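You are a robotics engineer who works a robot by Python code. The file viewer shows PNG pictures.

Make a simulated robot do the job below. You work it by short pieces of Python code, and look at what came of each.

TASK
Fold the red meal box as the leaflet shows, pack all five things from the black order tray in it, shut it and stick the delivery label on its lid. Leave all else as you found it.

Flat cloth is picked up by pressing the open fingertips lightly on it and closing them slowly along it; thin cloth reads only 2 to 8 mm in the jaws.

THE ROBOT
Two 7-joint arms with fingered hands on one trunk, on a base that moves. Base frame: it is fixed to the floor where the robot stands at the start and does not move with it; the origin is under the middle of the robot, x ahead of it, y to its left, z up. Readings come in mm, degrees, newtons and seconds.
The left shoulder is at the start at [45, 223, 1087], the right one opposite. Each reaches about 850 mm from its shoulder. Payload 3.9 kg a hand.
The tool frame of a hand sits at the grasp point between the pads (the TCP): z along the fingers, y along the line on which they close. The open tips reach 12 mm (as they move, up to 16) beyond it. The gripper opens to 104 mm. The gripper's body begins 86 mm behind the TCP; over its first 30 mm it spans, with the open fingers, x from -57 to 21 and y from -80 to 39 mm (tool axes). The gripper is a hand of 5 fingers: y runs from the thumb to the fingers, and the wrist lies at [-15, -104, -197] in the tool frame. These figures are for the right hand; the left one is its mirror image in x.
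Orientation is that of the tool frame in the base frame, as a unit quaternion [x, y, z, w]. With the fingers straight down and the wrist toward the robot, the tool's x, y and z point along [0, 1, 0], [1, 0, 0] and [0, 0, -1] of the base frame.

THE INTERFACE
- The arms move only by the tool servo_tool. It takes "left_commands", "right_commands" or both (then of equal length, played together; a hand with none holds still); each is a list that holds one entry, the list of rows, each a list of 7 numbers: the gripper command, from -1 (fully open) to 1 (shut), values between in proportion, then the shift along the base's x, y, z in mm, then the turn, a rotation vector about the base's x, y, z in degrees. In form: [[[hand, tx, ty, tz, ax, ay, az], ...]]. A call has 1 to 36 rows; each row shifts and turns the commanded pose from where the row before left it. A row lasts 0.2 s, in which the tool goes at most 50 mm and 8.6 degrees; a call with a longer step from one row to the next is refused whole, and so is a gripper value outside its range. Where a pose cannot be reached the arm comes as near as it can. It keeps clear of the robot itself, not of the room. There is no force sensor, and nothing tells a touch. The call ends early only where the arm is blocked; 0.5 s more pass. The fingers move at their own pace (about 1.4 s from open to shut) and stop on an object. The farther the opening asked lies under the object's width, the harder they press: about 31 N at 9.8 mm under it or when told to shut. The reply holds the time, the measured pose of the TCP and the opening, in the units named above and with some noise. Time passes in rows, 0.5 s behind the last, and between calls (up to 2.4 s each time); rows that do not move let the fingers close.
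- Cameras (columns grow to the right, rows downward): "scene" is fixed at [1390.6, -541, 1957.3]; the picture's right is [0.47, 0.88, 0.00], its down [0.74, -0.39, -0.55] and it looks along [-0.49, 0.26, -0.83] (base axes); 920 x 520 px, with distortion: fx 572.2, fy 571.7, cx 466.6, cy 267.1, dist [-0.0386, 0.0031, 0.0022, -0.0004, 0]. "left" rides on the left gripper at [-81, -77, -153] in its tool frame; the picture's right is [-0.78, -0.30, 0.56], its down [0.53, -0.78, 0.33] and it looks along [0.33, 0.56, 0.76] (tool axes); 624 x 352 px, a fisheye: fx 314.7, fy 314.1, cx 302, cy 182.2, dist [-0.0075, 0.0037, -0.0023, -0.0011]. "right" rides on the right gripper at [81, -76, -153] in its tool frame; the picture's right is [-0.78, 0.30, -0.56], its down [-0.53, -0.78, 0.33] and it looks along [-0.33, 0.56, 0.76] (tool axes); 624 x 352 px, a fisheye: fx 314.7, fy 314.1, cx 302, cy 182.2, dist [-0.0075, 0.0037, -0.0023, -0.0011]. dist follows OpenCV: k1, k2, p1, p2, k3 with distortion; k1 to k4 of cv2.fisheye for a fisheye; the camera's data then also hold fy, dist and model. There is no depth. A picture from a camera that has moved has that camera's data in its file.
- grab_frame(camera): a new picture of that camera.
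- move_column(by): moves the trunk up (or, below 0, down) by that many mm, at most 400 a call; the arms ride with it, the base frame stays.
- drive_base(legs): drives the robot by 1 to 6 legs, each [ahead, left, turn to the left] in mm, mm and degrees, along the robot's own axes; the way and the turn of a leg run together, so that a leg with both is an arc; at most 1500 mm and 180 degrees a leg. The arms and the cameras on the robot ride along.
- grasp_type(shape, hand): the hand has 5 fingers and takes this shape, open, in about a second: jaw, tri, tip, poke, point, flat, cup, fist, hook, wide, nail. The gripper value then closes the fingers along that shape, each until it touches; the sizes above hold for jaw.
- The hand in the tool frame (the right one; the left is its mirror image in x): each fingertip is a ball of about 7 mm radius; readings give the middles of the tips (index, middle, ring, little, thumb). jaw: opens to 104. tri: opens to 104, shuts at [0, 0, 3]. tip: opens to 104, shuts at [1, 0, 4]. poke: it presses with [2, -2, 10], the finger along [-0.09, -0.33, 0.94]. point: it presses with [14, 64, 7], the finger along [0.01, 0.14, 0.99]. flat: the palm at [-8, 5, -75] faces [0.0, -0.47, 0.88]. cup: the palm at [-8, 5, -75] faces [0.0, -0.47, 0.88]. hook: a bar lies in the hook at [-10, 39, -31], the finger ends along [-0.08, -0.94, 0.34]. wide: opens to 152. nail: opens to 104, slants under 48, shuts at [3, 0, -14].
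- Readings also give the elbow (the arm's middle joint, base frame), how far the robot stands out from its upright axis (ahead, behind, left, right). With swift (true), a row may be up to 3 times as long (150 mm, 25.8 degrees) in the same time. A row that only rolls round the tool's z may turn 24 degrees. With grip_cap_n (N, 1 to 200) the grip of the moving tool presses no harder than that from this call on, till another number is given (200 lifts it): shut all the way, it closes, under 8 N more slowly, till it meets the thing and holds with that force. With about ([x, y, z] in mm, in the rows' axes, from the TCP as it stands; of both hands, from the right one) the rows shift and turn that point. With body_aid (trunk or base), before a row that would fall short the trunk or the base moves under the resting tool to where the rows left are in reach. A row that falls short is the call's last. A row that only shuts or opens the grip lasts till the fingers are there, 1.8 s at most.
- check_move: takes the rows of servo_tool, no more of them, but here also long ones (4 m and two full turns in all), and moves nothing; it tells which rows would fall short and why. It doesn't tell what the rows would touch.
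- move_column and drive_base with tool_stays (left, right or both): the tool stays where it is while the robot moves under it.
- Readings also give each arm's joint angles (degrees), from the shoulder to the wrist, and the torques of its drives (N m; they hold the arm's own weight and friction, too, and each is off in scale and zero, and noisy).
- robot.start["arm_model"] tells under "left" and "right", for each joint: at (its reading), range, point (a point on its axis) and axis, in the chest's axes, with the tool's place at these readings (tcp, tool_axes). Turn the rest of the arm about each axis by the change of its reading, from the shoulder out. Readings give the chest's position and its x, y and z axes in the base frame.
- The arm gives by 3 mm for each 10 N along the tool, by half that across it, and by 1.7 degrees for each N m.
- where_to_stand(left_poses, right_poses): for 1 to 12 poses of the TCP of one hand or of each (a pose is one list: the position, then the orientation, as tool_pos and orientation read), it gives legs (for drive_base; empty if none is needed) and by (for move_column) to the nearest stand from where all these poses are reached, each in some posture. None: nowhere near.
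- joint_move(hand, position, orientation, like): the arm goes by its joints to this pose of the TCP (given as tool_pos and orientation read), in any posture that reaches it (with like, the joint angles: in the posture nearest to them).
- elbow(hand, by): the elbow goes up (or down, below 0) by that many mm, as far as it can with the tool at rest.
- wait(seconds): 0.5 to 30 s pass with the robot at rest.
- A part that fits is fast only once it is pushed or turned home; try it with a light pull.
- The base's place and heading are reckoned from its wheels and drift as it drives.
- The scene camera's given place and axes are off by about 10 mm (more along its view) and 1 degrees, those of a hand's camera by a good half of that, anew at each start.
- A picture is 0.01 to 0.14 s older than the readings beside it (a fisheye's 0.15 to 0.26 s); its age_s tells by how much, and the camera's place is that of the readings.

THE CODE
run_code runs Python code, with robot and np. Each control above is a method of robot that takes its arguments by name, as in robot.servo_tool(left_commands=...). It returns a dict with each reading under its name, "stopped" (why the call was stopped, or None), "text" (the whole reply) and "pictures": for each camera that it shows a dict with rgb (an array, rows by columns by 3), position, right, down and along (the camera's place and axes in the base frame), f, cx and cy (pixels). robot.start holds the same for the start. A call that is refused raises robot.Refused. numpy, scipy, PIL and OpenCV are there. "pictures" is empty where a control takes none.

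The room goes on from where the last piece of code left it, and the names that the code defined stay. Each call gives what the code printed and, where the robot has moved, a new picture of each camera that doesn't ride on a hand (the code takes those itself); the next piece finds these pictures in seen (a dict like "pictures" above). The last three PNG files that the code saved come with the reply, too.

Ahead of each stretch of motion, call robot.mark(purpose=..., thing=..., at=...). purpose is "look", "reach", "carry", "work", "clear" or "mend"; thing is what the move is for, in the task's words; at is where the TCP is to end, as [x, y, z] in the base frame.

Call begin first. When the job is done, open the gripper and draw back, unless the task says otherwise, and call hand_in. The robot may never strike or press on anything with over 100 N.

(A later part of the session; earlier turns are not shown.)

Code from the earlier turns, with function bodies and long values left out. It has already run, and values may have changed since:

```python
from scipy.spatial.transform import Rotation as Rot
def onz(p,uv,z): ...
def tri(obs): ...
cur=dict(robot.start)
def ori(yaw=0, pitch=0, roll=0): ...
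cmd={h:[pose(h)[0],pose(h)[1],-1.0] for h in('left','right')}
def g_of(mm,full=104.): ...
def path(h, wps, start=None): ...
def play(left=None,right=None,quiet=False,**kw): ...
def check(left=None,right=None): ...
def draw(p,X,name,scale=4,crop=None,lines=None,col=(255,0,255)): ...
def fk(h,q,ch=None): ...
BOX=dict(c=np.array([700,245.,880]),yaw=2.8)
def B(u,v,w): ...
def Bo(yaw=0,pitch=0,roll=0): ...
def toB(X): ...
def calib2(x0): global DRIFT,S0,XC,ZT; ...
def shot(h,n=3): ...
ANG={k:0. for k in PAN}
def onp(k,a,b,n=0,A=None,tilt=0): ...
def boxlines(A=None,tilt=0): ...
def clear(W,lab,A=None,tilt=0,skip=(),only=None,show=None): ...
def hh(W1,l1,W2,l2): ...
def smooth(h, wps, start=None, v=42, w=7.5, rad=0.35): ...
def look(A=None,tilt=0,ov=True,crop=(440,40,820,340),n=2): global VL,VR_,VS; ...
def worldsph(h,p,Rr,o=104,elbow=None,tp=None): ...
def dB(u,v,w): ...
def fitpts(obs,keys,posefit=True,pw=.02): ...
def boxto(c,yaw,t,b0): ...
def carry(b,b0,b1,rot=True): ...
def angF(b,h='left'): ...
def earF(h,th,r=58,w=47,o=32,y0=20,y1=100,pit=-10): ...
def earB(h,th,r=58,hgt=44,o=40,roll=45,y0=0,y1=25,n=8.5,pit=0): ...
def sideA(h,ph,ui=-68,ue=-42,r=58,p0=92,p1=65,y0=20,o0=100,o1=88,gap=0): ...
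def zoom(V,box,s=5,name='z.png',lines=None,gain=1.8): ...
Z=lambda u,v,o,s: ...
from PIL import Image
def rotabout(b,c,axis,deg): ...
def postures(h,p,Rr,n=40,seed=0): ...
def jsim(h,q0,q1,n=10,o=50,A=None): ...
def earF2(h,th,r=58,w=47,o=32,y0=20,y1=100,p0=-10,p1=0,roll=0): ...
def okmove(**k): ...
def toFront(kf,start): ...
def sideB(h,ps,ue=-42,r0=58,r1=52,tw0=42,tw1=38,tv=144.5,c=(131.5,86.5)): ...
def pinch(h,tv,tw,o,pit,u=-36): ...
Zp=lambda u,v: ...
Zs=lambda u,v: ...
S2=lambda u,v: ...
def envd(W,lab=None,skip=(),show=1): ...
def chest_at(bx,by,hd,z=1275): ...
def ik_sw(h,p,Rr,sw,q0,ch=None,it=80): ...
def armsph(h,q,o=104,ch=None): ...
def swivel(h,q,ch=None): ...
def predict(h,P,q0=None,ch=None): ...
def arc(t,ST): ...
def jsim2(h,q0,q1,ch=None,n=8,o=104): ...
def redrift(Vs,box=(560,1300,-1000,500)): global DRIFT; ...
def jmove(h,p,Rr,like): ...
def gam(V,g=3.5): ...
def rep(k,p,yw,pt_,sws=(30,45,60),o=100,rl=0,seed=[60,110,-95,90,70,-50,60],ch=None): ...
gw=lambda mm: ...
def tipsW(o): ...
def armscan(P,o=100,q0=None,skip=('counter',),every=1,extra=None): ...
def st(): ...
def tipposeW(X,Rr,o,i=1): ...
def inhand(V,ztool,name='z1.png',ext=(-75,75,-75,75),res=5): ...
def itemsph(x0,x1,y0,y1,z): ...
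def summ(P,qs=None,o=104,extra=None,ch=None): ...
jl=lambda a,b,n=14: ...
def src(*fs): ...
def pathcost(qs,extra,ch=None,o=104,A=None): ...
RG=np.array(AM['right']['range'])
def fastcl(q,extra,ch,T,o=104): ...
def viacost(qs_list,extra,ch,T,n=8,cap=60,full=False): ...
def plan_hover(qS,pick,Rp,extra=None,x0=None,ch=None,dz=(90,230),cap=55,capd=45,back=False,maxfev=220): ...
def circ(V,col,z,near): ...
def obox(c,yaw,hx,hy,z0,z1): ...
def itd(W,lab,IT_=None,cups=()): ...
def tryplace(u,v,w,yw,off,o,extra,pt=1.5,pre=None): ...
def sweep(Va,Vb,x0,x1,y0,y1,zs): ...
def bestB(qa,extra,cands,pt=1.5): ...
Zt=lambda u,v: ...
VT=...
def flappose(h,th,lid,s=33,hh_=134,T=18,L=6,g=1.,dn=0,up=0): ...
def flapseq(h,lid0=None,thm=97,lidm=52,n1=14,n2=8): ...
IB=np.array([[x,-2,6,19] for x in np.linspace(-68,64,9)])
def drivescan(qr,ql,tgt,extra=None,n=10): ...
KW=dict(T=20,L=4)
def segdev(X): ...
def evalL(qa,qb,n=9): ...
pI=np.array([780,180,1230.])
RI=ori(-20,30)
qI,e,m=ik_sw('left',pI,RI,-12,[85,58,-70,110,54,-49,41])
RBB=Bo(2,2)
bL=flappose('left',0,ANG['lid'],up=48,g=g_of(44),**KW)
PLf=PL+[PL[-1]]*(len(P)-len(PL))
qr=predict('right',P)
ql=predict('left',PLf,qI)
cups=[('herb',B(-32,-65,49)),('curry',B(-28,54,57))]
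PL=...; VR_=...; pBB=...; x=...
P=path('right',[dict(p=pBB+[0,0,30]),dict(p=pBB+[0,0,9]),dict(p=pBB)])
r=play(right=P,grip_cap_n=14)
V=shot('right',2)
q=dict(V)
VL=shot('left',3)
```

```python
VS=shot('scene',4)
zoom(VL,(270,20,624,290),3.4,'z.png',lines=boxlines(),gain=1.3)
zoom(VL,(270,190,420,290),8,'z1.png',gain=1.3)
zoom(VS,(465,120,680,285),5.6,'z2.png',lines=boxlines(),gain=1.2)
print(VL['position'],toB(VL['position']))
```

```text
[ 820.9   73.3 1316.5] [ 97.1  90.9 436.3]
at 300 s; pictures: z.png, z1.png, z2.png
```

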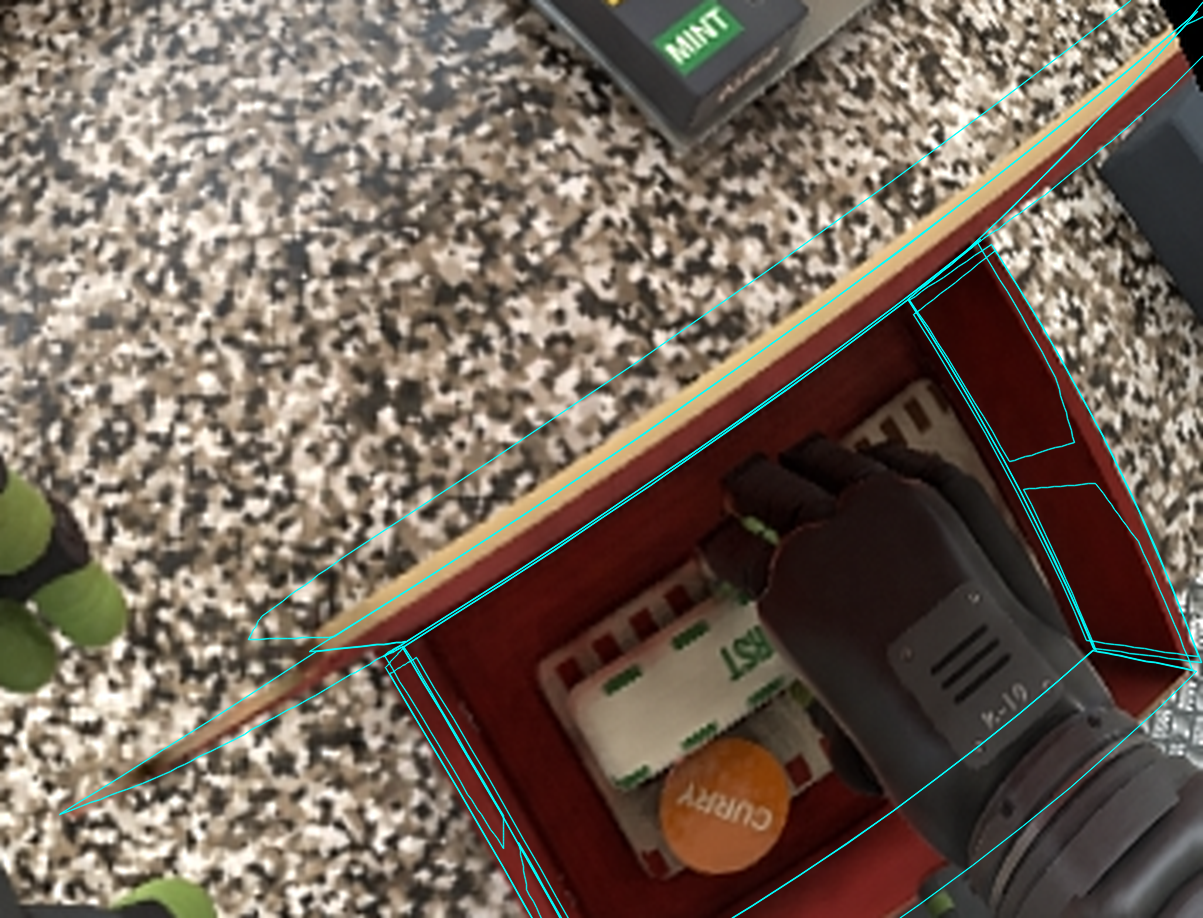

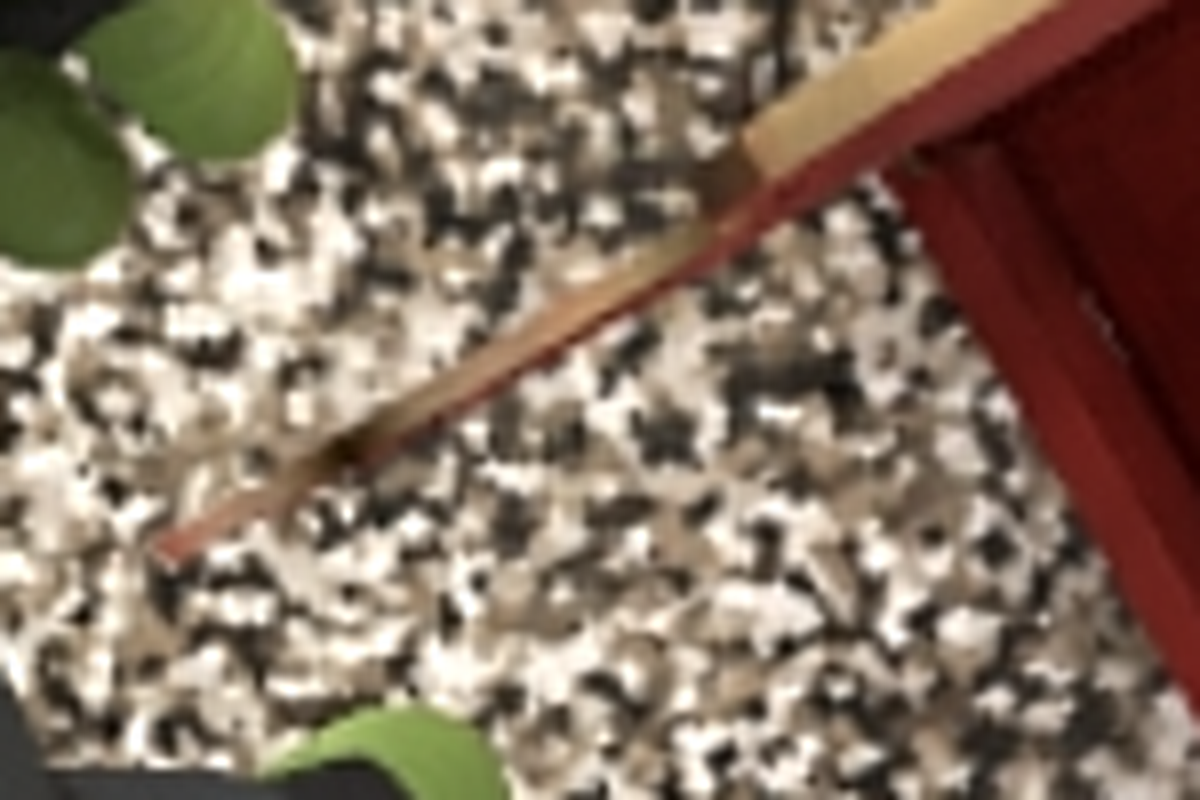

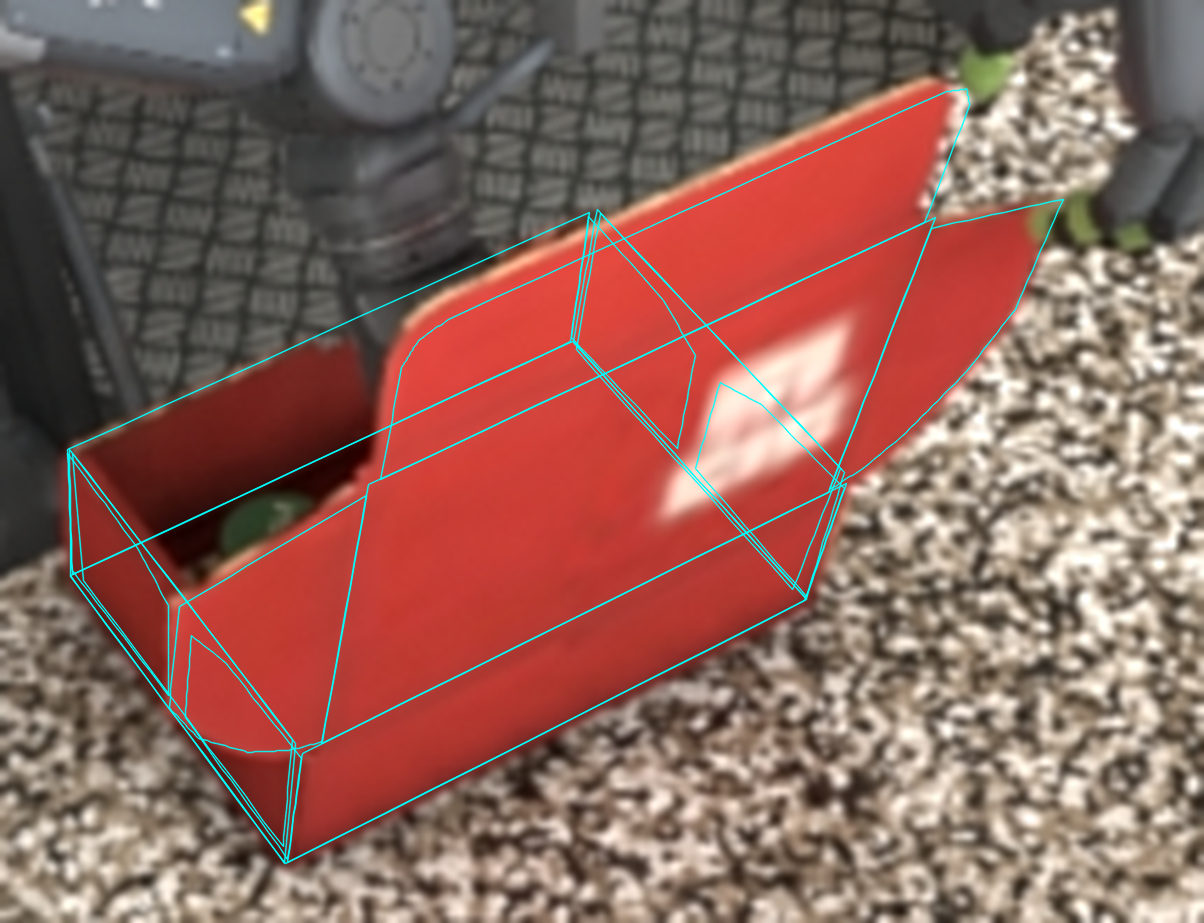

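```python
ANG['tuck']=5.; ANG['lid']=-1.3
Prel=path('right',[dict(p=pBB+dB(-2,0,0),g=gw(47),n=1)]); Prel+=[Prel[-1]]
p1=Prel[-1][0]
bR=flappose('right',ANG['dustR'],ANG['lid'],up=48,g=gw(44),**KW)
WLn,lLn=armsph('left',np.array(cur['left_joint angles']),44)
for via in([-10,-120,270],[10,-150,290],[30,-175,290],[-20,-90,230]):
    Pup=path('right',[dict(p=p1+[0,0,20])],start=Prel[-1]); Pup+=smooth('right',[dict(p=p1+dB(-4,-3,75),r=25),dict(p=B(*via),R=Bo(0,-5),g=gw(44))],start=Pup[-1])
    qs=predict('right',Pup); qR,e,m=ik_sw('right',bR[0],bR[1],-12,[94,19,-78,49,81,-89,30])
    m1=min((clear(*armsph('right',q,47),only=['lid','dustR','tuck','front','sideR']) for q in qs[1:]))
    rr=[(clear(*armsph('right',q,44),only=['lid','dustR','tuck']),hh(*armsph('right',q,44),WLn,lLn),fk('right',q)[0]) for q in jl(qs[-1],qR,9)]
    print(via,qs[-1].round(),m1,'|',min(x[0] for x in rr),min(x[1] for x in rr),[toB(x[2]).round().tolist() for x in rr[::2]])
print(qR.round())
```

```text
[-10, -120, 270] [ 114.   37. -107.  104.   78.  -70.   70.] (15.5, 'f1', 'lid') | (-4.2, 'f0', 'tuck') (111.5, 'cam', 'cam') [[-10.0, -120.0, 270.0], [38.0, -124.0, 291.0], [73.0, -134.0, 299.0], [93.0, -147.0, 292.0], [99.0, -160.0, 268.0]]
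[10, -150, 290] [ 116.   39. -107.   99.   81.  -70.   62.] (15.2, 'f1', 'lid') | (18.2, 'f0', 'tuck') (125.7, 'cam', 'cam') [[10.0, -150.0, 290.0], [50.0, -150.0, 305.0], [79.0, -153.0, 308.0], [96.0, -156.0, 296.0], [99.0, -160.0, 268.0]]
[30, -175, 290] [ 115.   40. -108.   95.   83.  -68.   56.] (10.0, 'f0', 'tuck') | (24.9, 'tip0', 'dustR') (133.5, 'cam', 'cam') [[30.0, -175.0, 290.0], [64.0, -172.0, 303.0], [87.0, -168.0, 305.0], [99.0, -164.0, 294.0], [99.0, -160.0, 268.0]]
[-20, -90, 230] [ 111.   33. -109.  106.   73.  -69.   78.] (15.4, 'f1', 'lid') | (-9.2, 'f0', 'tuck') (94.6, 'cam', 'cam') [[-20.0, -90.0, 230.0], [34.0, -99.0, 259.0], [71.0, -116.0, 278.0], [93.0, -137.0, 281.0], [99.0, -160.0, 268.0]]
[ 94.  21. -77.  50.  79. -90.  33.]
at 300 s; pictures: none, as the robot has not moved
```

```python
bR=flappose('right',ANG['dustR'],ANG['lid'],s=41,up=55,g=gw(44),**KW)
Pup=path('right',[dict(p=p1+[0,0,20])],start=Prel[-1]); Pup+=smooth('right',[dict(p=p1+dB(-5,-3,75),r=25),dict(p=B(-12,-175,280),R=Bo(0,-5),g=gw(44))],start=Pup[-1])
qs=predict('right',Pup); qR,e,m=ik_sw('right',bR[0],bR[1],-12,[94,19,-78,49,81,-89,30])
m1=min((clear(*armsph('right',q,47),only=['lid','dustR','tuck','front','sideR']) for q in qs[3:])); print(m1)
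def jclear(qa): return min(clear(*armsph('right',q,44),only=['lid','dustR','tuck']) for q in jl(qa,qR,11))
print(jclear(qs[-1]))
if jclear(qs[-1])[0]>25 and m1[0]>12:
    robot.mark(purpose='clear',thing='bratwurst',at=Pup[-1][0].round().tolist())
    r=play(right=Prel); print(cur['right_fingertips'])
    if cur['right_opening']>42:
        r=play(right=Pup)
        jc=jclear(np.array(cur['right_joint angles'])); print(jc)
        if not r['stopped'] and jc[0]>22:
            robot.mark(purpose='reach',thing='right side flap of the lid',at=flappose('right',ANG['dustR'],ANG['lid'],**KW)[0].round().tolist())
            jmove('right',bR[0],bR[1],qR)
        VR_=shot('right',2); VR_=shot('right',3); VL=shot('left',3)
        for V_,n in((VR_,'r.png'),(VL,'l.png')): q=dict(V_); q['rgb']=np.clip(V_['rgb']*1.3,0,255); draw(q,None,n,2,lines=boxlines())
```

```text
(27.4, 'f1', 'lid')
(30.9, 'tip0', 'dustR')
left [ 824.1  142.1 1149. ] err [-1.1  0.1  0.7] ang [0.1 0.2 0.1] open 43.3 jaw q [94.9, 19.4, -78.7, 49.0, 81.6, -89.3, 30.2]
right [745.5 -10.3 934.7] err [ 0.5 -2.1  2.2] ang [ 0.4 -0.2 -0.2] open 41.1 wide q [89.2, 12.4, -116.2, 88.8, 45.0, -59.9, 96.5]
t 300.4 base [216.5, -26.2, 0.3] trunk [-394.0, -3.0] chest [189.0, -19.4, 1275.5]
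[[6.2, 27.6, 3.9], [-10.9, 27.8, 3.8], [-27.0, 27.2, 0.0], [-41.3, 26.3, -11.8], [0.0, -30.8, 2.6]]
at 300 s; pictures: scene
```

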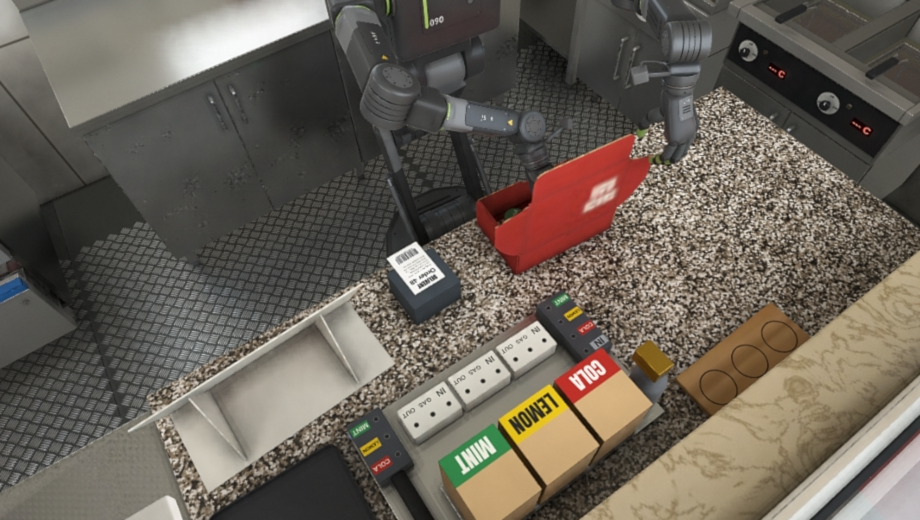

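```python
r=play(right=Pup)
jc=jclear(np.array(cur['right_joint angles'])); print(jc)
if not r['stopped'] and jc[0]>22:
    robot.mark(purpose='reach',thing='right side flap of the lid',at=flappose('right',ANG['dustR'],ANG['lid'],**KW)[0].round().tolist())
    jmove('right',bR[0],bR[1],qR)
VR_=shot('right',2); VR_=shot('right',3); VL=shot('left',3)
for V_,n in((VR_,'r.png'),(VL,'l.png')): q=dict(V_); q['rgb']=np.clip(V_['rgb']*1.3,0,255); draw(q,None,n,2,lines=boxlines())
```

```text
left [ 824.4  140.8 1149.6] err [-0.8 -1.2  1.3] ang [ 0.2  0.2 -0. ] open 43.3 jaw q [94.6, 19.4, -78.8, 49.0, 81.5, -89.0, 30.2]
right [ 714.1 -197.8 1160.5] err [-3.1 -3.   0.3] ang [ 0.1 -0.2 -0.3] open 44.0 wide q [116.2, 45.7, -107.7, 107.1, 78.9, -69.9, 63.8]
t 303.3 base [216.5, -26.2, 0.3] trunk [-394.0, -3.0] chest [188.1, -22.1, 1278.3]
(32.9, 'tip0', 'dustR')
left [ 824.3  141.1 1149.5] err [-0.9 -0.9  1.2] ang [ 0.2  0.2 -0. ] open 43.3 jaw q [94.6, 19.6, -78.8, 49.5, 81.5, -89.0, 30.5]
right [ 825.9 -185.7 1155.8] err [-1.6 -0.1  0.2] ang [ 0.1 -0.1 -0.1] open 44.1 wide q [93.4, 21.9, -74.8, 52.0, 77.8, -91.1, 33.1]
t 305.6 base [216.5, -26.2, 0.3] trunk [-394.0, -3.0] chest [188.9, -20.3, 1280.1]
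elbow [540.0, -345.7, 1301.9] swivel -14.0
at 306 s; pictures: scene, r.png, l.png
```

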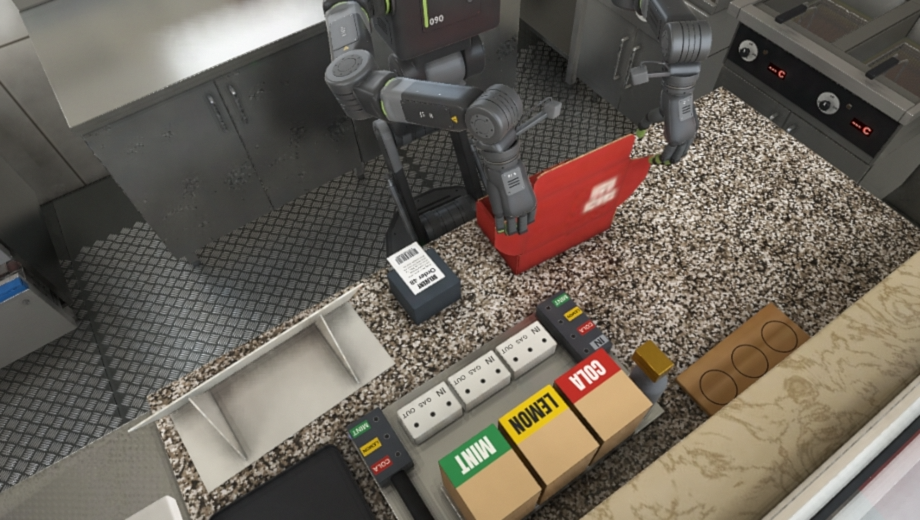

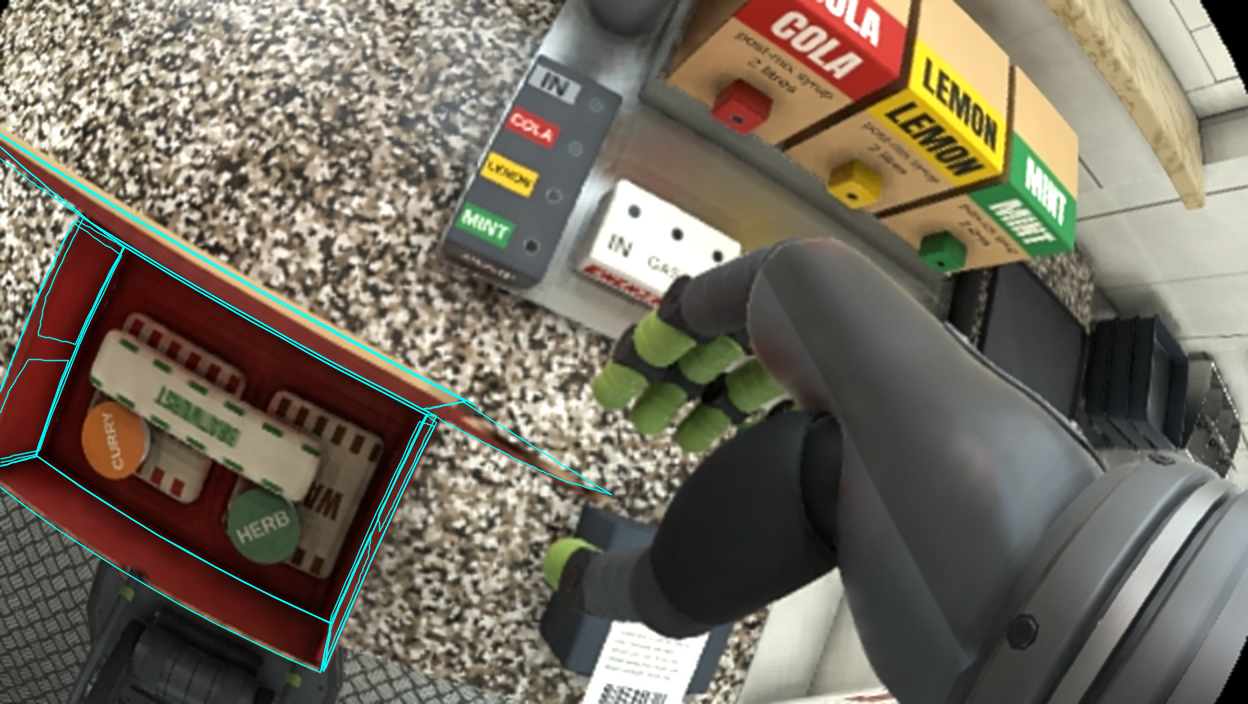

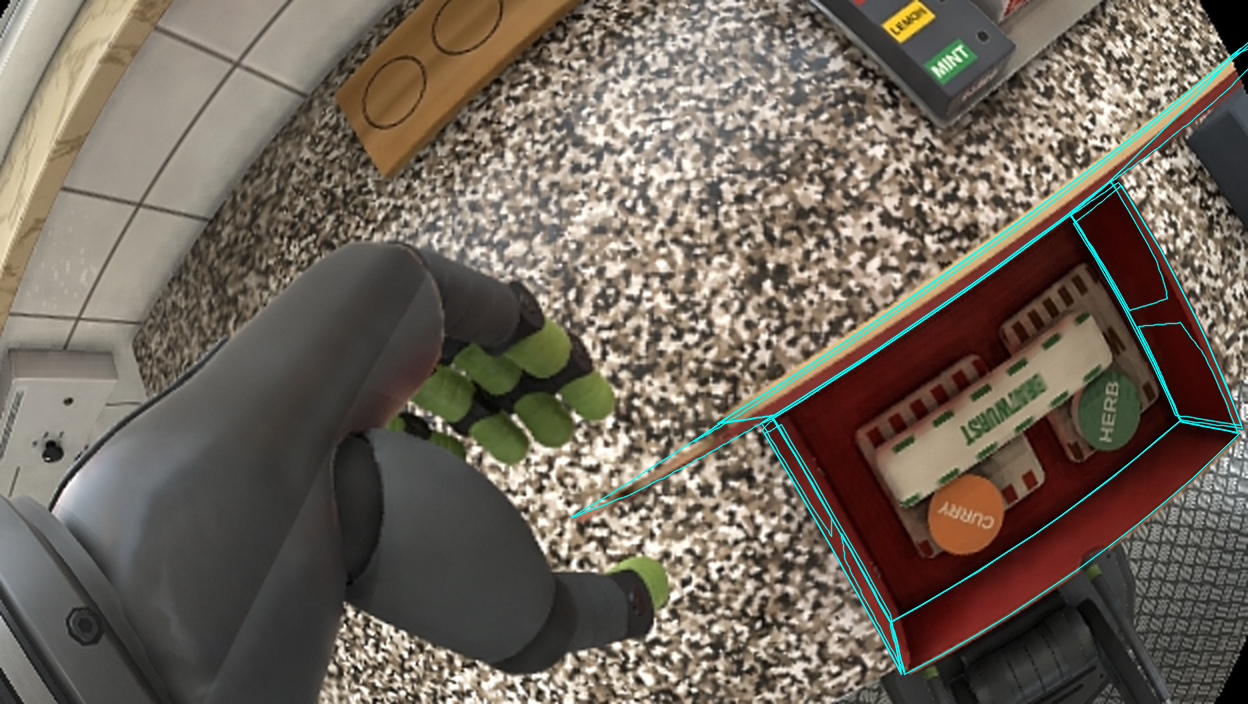

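```python
VL=shot('left',6); VR_=shot('right',6)
def pair(V,box,s,name,lines,gain=1.3):
    q=dict(V); q['rgb']=np.clip(V['rgb']*gain,0,255); a=draw(q,None,None,s,box); b=draw(q,None,None,s,box,lines=lines); Image.fromarray(np.concatenate([a,b],0)).save(name)
pair(VL,(275,190,425,270),8,'z.png',boxlines()); pair(VR_,(185,180,320,262),8,'z1.png',boxlines())
print(toB(VL['position']),toB(VR_['position']))
```

```text
[ 95.3  89.7 437.1] [ 92.1 -98.4 453.3]
at 306 s; pictures: z.png, z1.png
```

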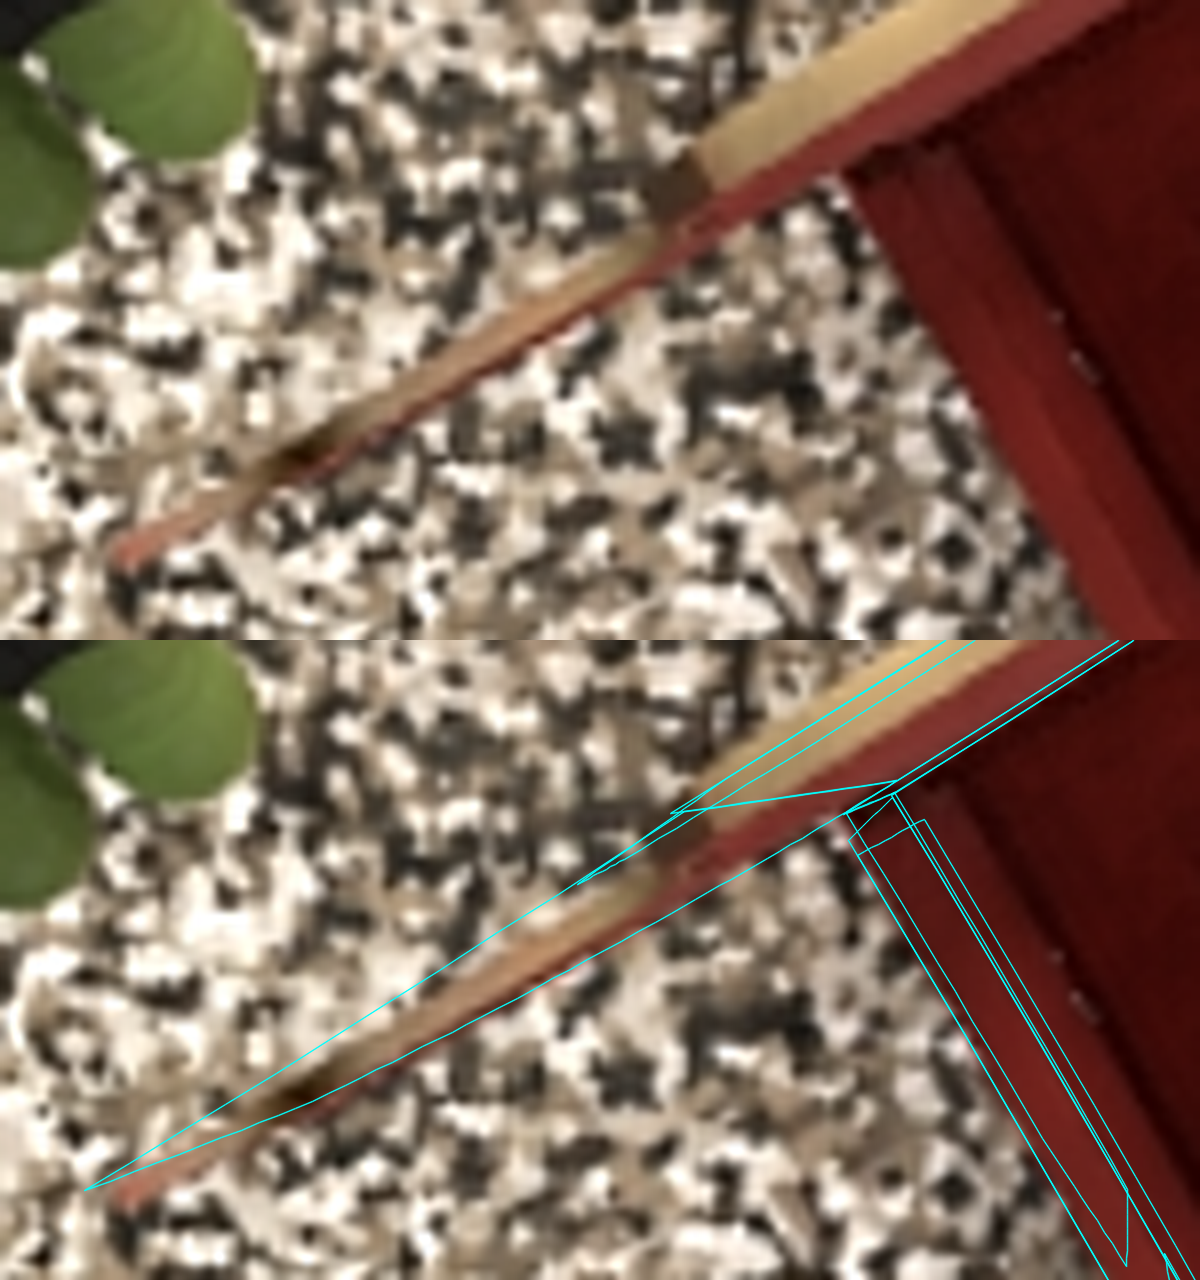

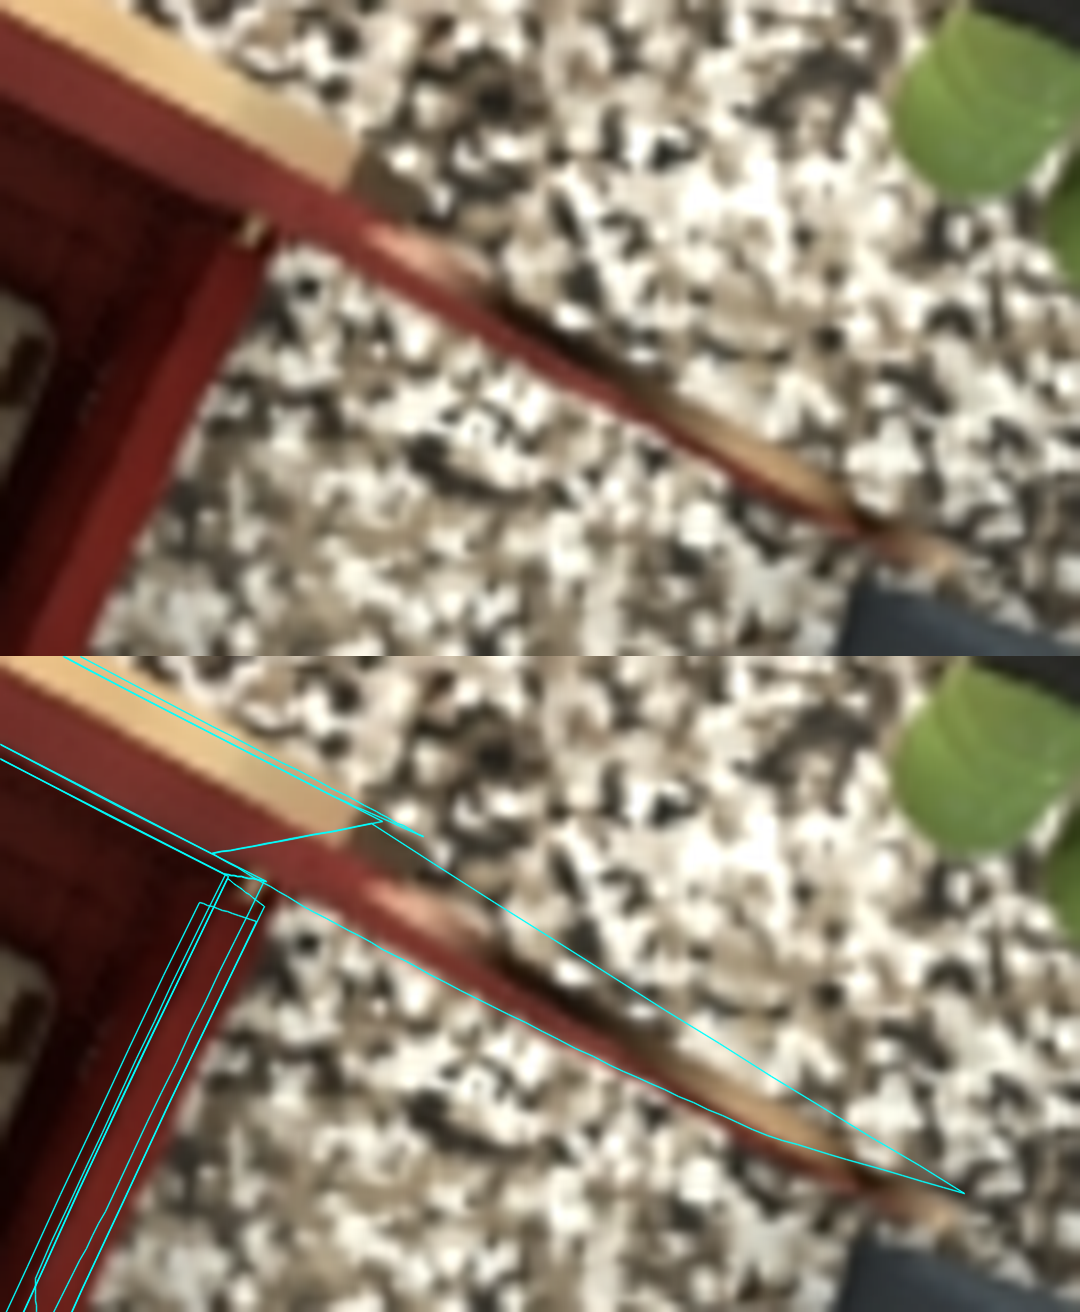

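```python
zl=lambda u,v: Z(u,v,(275,190),8); zr=lambda u,v: Z(u,v,(185,180),8)
for nm,V_,uv,w in [('L in',VL,zl(680,228),246),('L tip',VL,zl(112,555),223),('L tuck top',VL,zl(700,172),327),('L wall out',VL,zl(845,180),84),('L wall in',VL,zl(905,160),84),('L wall out2',VL,zl(1095,635),84),('R in',VR_,zr(372,235),246),('R tip',VR_,zr(955,560),223),('R tuck top',VR_,zr(350,170),327),('R wall out',VR_,zr(272,255),84),('R wall in',VR_,zr(232,240),84),('R wall out2',VR_,zr(90,645),84),('R wall in2',VR_,zr(30,640),84)]:
    print(nm,toB(onz(V_,uv,BOX['c'][2]+w))[0].round(1))
Sz=lambda u,v: Z(u,v,(465,120),5.6)
for V_,a,b in((VL,zl(112,555),Sz(1060,200)),(VR_,zr(955,560),Sz(172,600)),(VL,zl(680,228),Sz(925,222)),(VR_,zr(372,235),Sz(362,490))):
    X,e=tri([(V_,a),(VS,b)]); print(toB(X).round(1),e.round(1))
print(toB(onp('lid',331,123)),toB(onp('dustR',308,-194)))
```

```text
L in [ 95.2 125.5 246. ]
L tip [ 95.7 191.6 223. ]
L tuck top [ 96.9 108.3 327. ]
L wall out [ 88.5 132.2  84. ]
L wall in [ 86.5 123.5  84. ]
L wall out2 [ 13.9 134.5  84. ]
R in [  93.7 -125.5  246. ]
R tip [  90. -194.  223.]
R tuck top [  95.5 -112.4  327. ]
R wall out [  85.8 -134.7   84. ]
R wall in [  85.1 -128.5   84. ]
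R wall out2 [  21.7 -135.    84. ]
R wall in2 [  18.5 -126.7   84. ]
[ 96.2 194.3 219.3] [1. 1.]
[  89.9 -194.3  222.4] [0.1 0.1]
[ 94.9 125.9 242.5] [0.4 0.4]
[  95.3 -124.1  244.6] [2.2 2.2]
[ 98.7 123.  245.7] [  92.4 -193.8  223. ]
at 306 s; pictures: none, as the robot has not moved
```

```python
ANG.update(lid=0.2,dustR=3.2,dustL=-0.4,tuck=2.)
KW=dict(T=20,L=4,s=33.5,hh_=132.5)
G={}
for h,k in(('left','dustL'),('right','dustR')):
    gg=g_of if h=='left' else gw
    a=flappose(h,ANG[k],ANG['lid'],up=24,g=gg(38),**KW); b=flappose(h,ANG[k],ANG['lid'],up=7,g=gg(30),**KW); c=flappose(h,ANG[k],ANG['lid'],g=gg(26),**KW)
    G[h]=[a,b,c,[c[0],c[1],1.]]
    for x,o_ in((a,38),(b,30),(c,26)): W,lab=worldsph(h,x[0],x[1],o_); print(h,clear(W,lab,only=['lid','tuck',k],show=2))
def flapP(h,seq): return [flappose(h,th,l,g=1.,**KW) for th,l in seq]
def seq1(th0): 
    return [(th0+(97-th0)*t,0.2+13.8*max(0,(t-.45)/.55)**1.3) for t in np.linspace(0,1,17)[1:]]
seq2=[(97-5*max(0,(t-.45)/.55),14+36*t) for t in np.linspace(0,1,8)[1:]]
PLx=G['left'][:3]+flapP('left',seq1(-.4)+seq2); PRx=G['right'][:3]+flapP('right',seq1(3.2)+seq2)
print(check(left=PLx,right=PRx)[:500])
for h,P in(('left',PLx),('right',PRx)):
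    qs=predict(h,P); print(h,[qs[i].round().astype(int).tolist() for i in(2,18,25)],round(min(np.minimum(q-RG[:,0],RG[:,1]-q).min() for q in qs)))
```

```text
left [(16.3, 'tip1', 'dustL'), (16.4, 'tip0', 'dustL')]
left [(12.5, 'tip1', 'dustL'), (12.6, 'tip0', 'dustL')]
left [(10.6, 'tip1', 'dustL'), (10.7, 'tip0', 'dustL')]
right [(16.3, 'tip1', 'dustR'), (16.4, 'tip0', 'dustR')]
right [(12.5, 'tip1', 'dustR'), (12.6, 'tip0', 'dustR')]
right [(10.6, 'tip1', 'dustR'), (10.7, 'tip0', 'dustR')]
every row is in reach
left fingertips at the last pose, as now bent (base frame): [[703.0, 129.0, 1025.0], [692.0, 129.0, 1011.0], [680.0, 130.0, 1001.0], [661.0, 135.0, 995.0], [685.0, 74.0, 1034.0]]
right fingertips at the last pose, as now bent (base frame): [[709.0, -170.0, 1027.0], [698.0, -169.0, 1014.0], [686.0, -171.0, 1003.0], [668.0, -176.0, 998.0], [689.0, -114.0, 1037.0]]
left [[89, 23, -80, 58, 79, -83, 35], [86, 25, -81, 89, 66, -106, 160], [55, 32, -78, 123, 7, -109, 172]] 0
right [[88, 24, -76, 58, 75, -85, 36], [83, 26, -76, 90, 62, -109, 156], [56, 35, -79, 124, 8, -106, 172]] 0
at 306 s; pictures: scene
```

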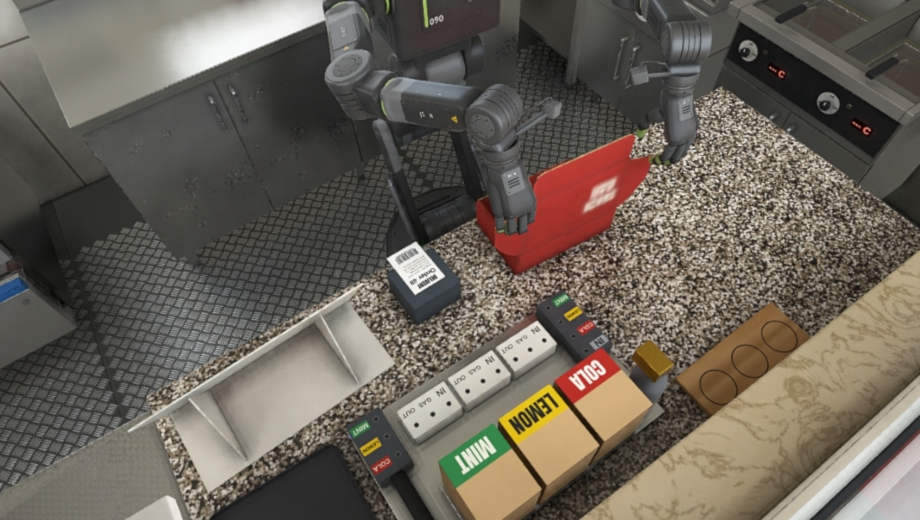

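```python
robot.mark(purpose='reach',thing='side flaps of the lid',at=G['right'][-1][0].round().tolist())
play(left=G['left'],right=G['right'],grip_cap_n=16)
print(cur['left_fingertips'],cur['right_fingertips'])
look(crop=(440,70,720,300))
```

```text
left [ 816.3  138.5 1100.6] err [-1.3 -0.5  1.3] ang [-0.2 -0.2 -0.2] open 2.8 jaw q [89.1, 23.8, -79.0, 59.0, 78.4, -83.6, 35.0]
right [ 820.4 -174.6 1102.9] err [-1.4 -0.2  3.5] ang [ 0.1  0.1 -0.2] open 0.7 wide q [87.6, 24.3, -75.2, 59.5, 74.9, -86.1, 37.2]
t 309.4 base [216.5, -26.2, 0.3] trunk [-394.0, -3.0] chest [189.3, -19.8, 1280.1]
[[-6.3, 7.0, 2.5], [10.5, 6.3, 3.6], [28.6, 3.9, -0.2], [43.1, 3.8, -12.4], [-0.4, -7.2, 1.4]] [[5.9, 7.8, 3.8], [-12.1, 6.7, 2.6], [-26.9, 5.6, 0.0], [-42.5, 3.8, -11.7], [-0.3, -6.9, 1.0]]
at 309 s; pictures: scene, l.png, r.png, s.png
```

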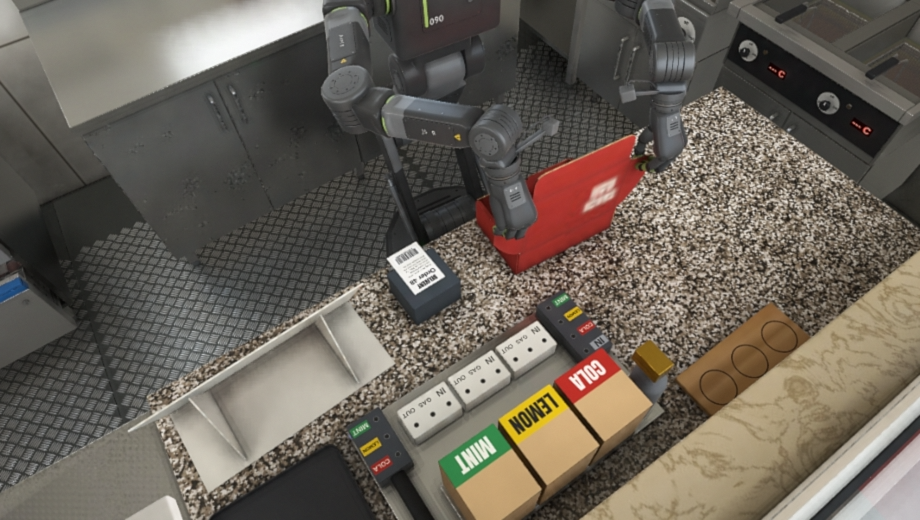

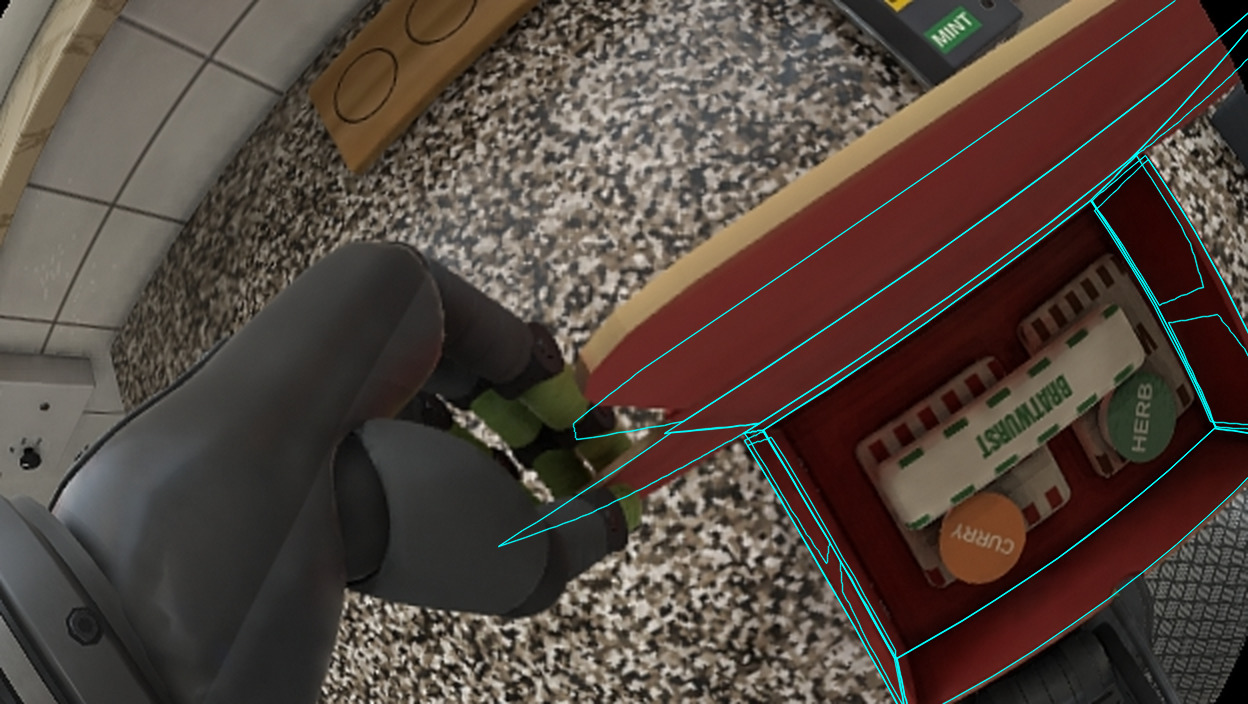

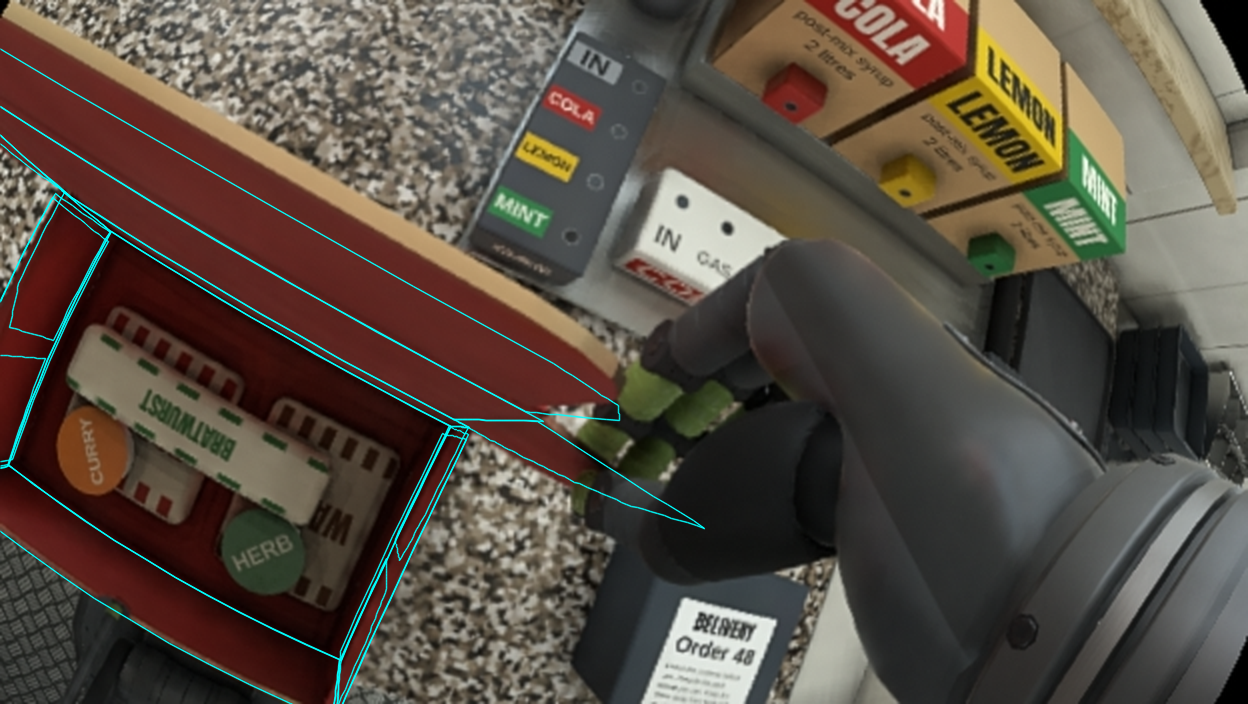

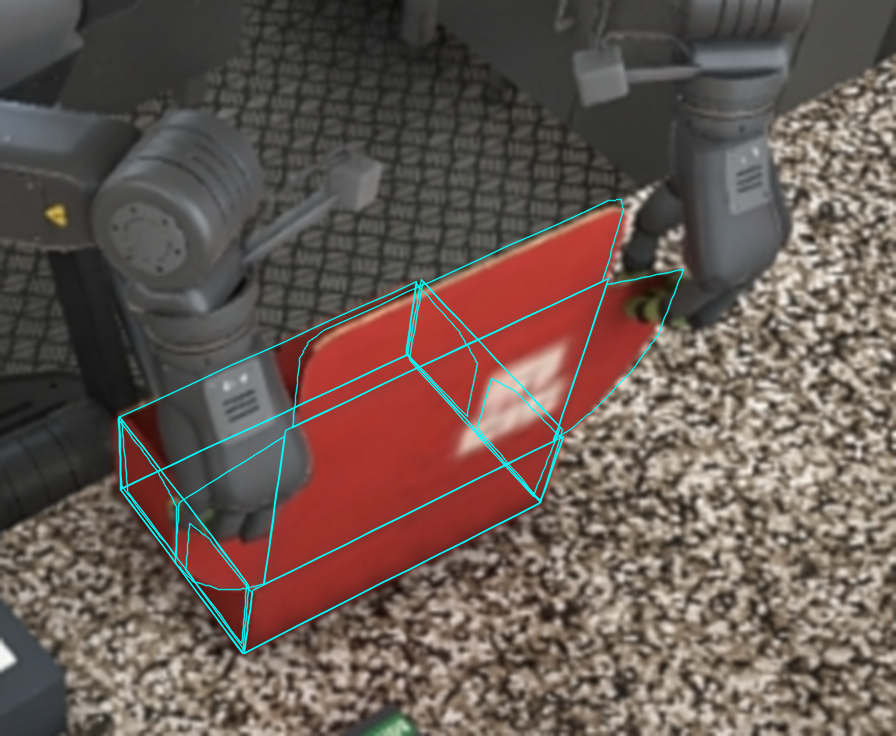

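```python
PL=flapP('left',seq1(-.4)); PR_=flapP('right',seq1(3.2))
robot.mark(purpose='work',thing='side flaps of the lid',at=PR_[-1][0].round().tolist())
play(left=PL,right=PR_,grip_cap_n=16)
print(cur['left_fingertips'],cur['right_fingertips'])
ANG.update(lid=14,dustR=97,dustL=97)
look(crop=(440,70,720,300)); look(crop=(440,70,720,300))
```

```text
left [ 750.4  100.9 1089.9] err [-1.1 -0.1  0.4] ang [ 0.1 -0.1 -0.5] open 2.2 jaw q [84.5, 24.6, -78.7, 89.8, 64.0, -108.4, 158.8]
right [ 755.3 -138.8 1092.3] err [-1.   0.3  2.8] ang [-0.5 -0.2  0. ] open 1.5 wide q [84.0, 25.6, -77.3, 90.0, 63.1, -108.9, 156.8]
t 313.1 base [216.5, -26.2, 0.3] trunk [-394.0, -3.0] chest [186.6, -21.4, 1279.0]
[[-5.3, 4.7, 3.4], [11.1, 6.1, 2.5], [28.6, 3.9, -0.2], [43.1, 3.8, -12.4], [0.1, -9.5, 2.3]] [[4.7, 6.4, 3.0], [-11.9, 5.8, 2.6], [-27.8, 5.1, 0.7], [-42.5, 3.8, -11.7], [0.1, -8.1, 3.6]]
at 313 s; pictures: scene, l.png, r.png, s.png
```

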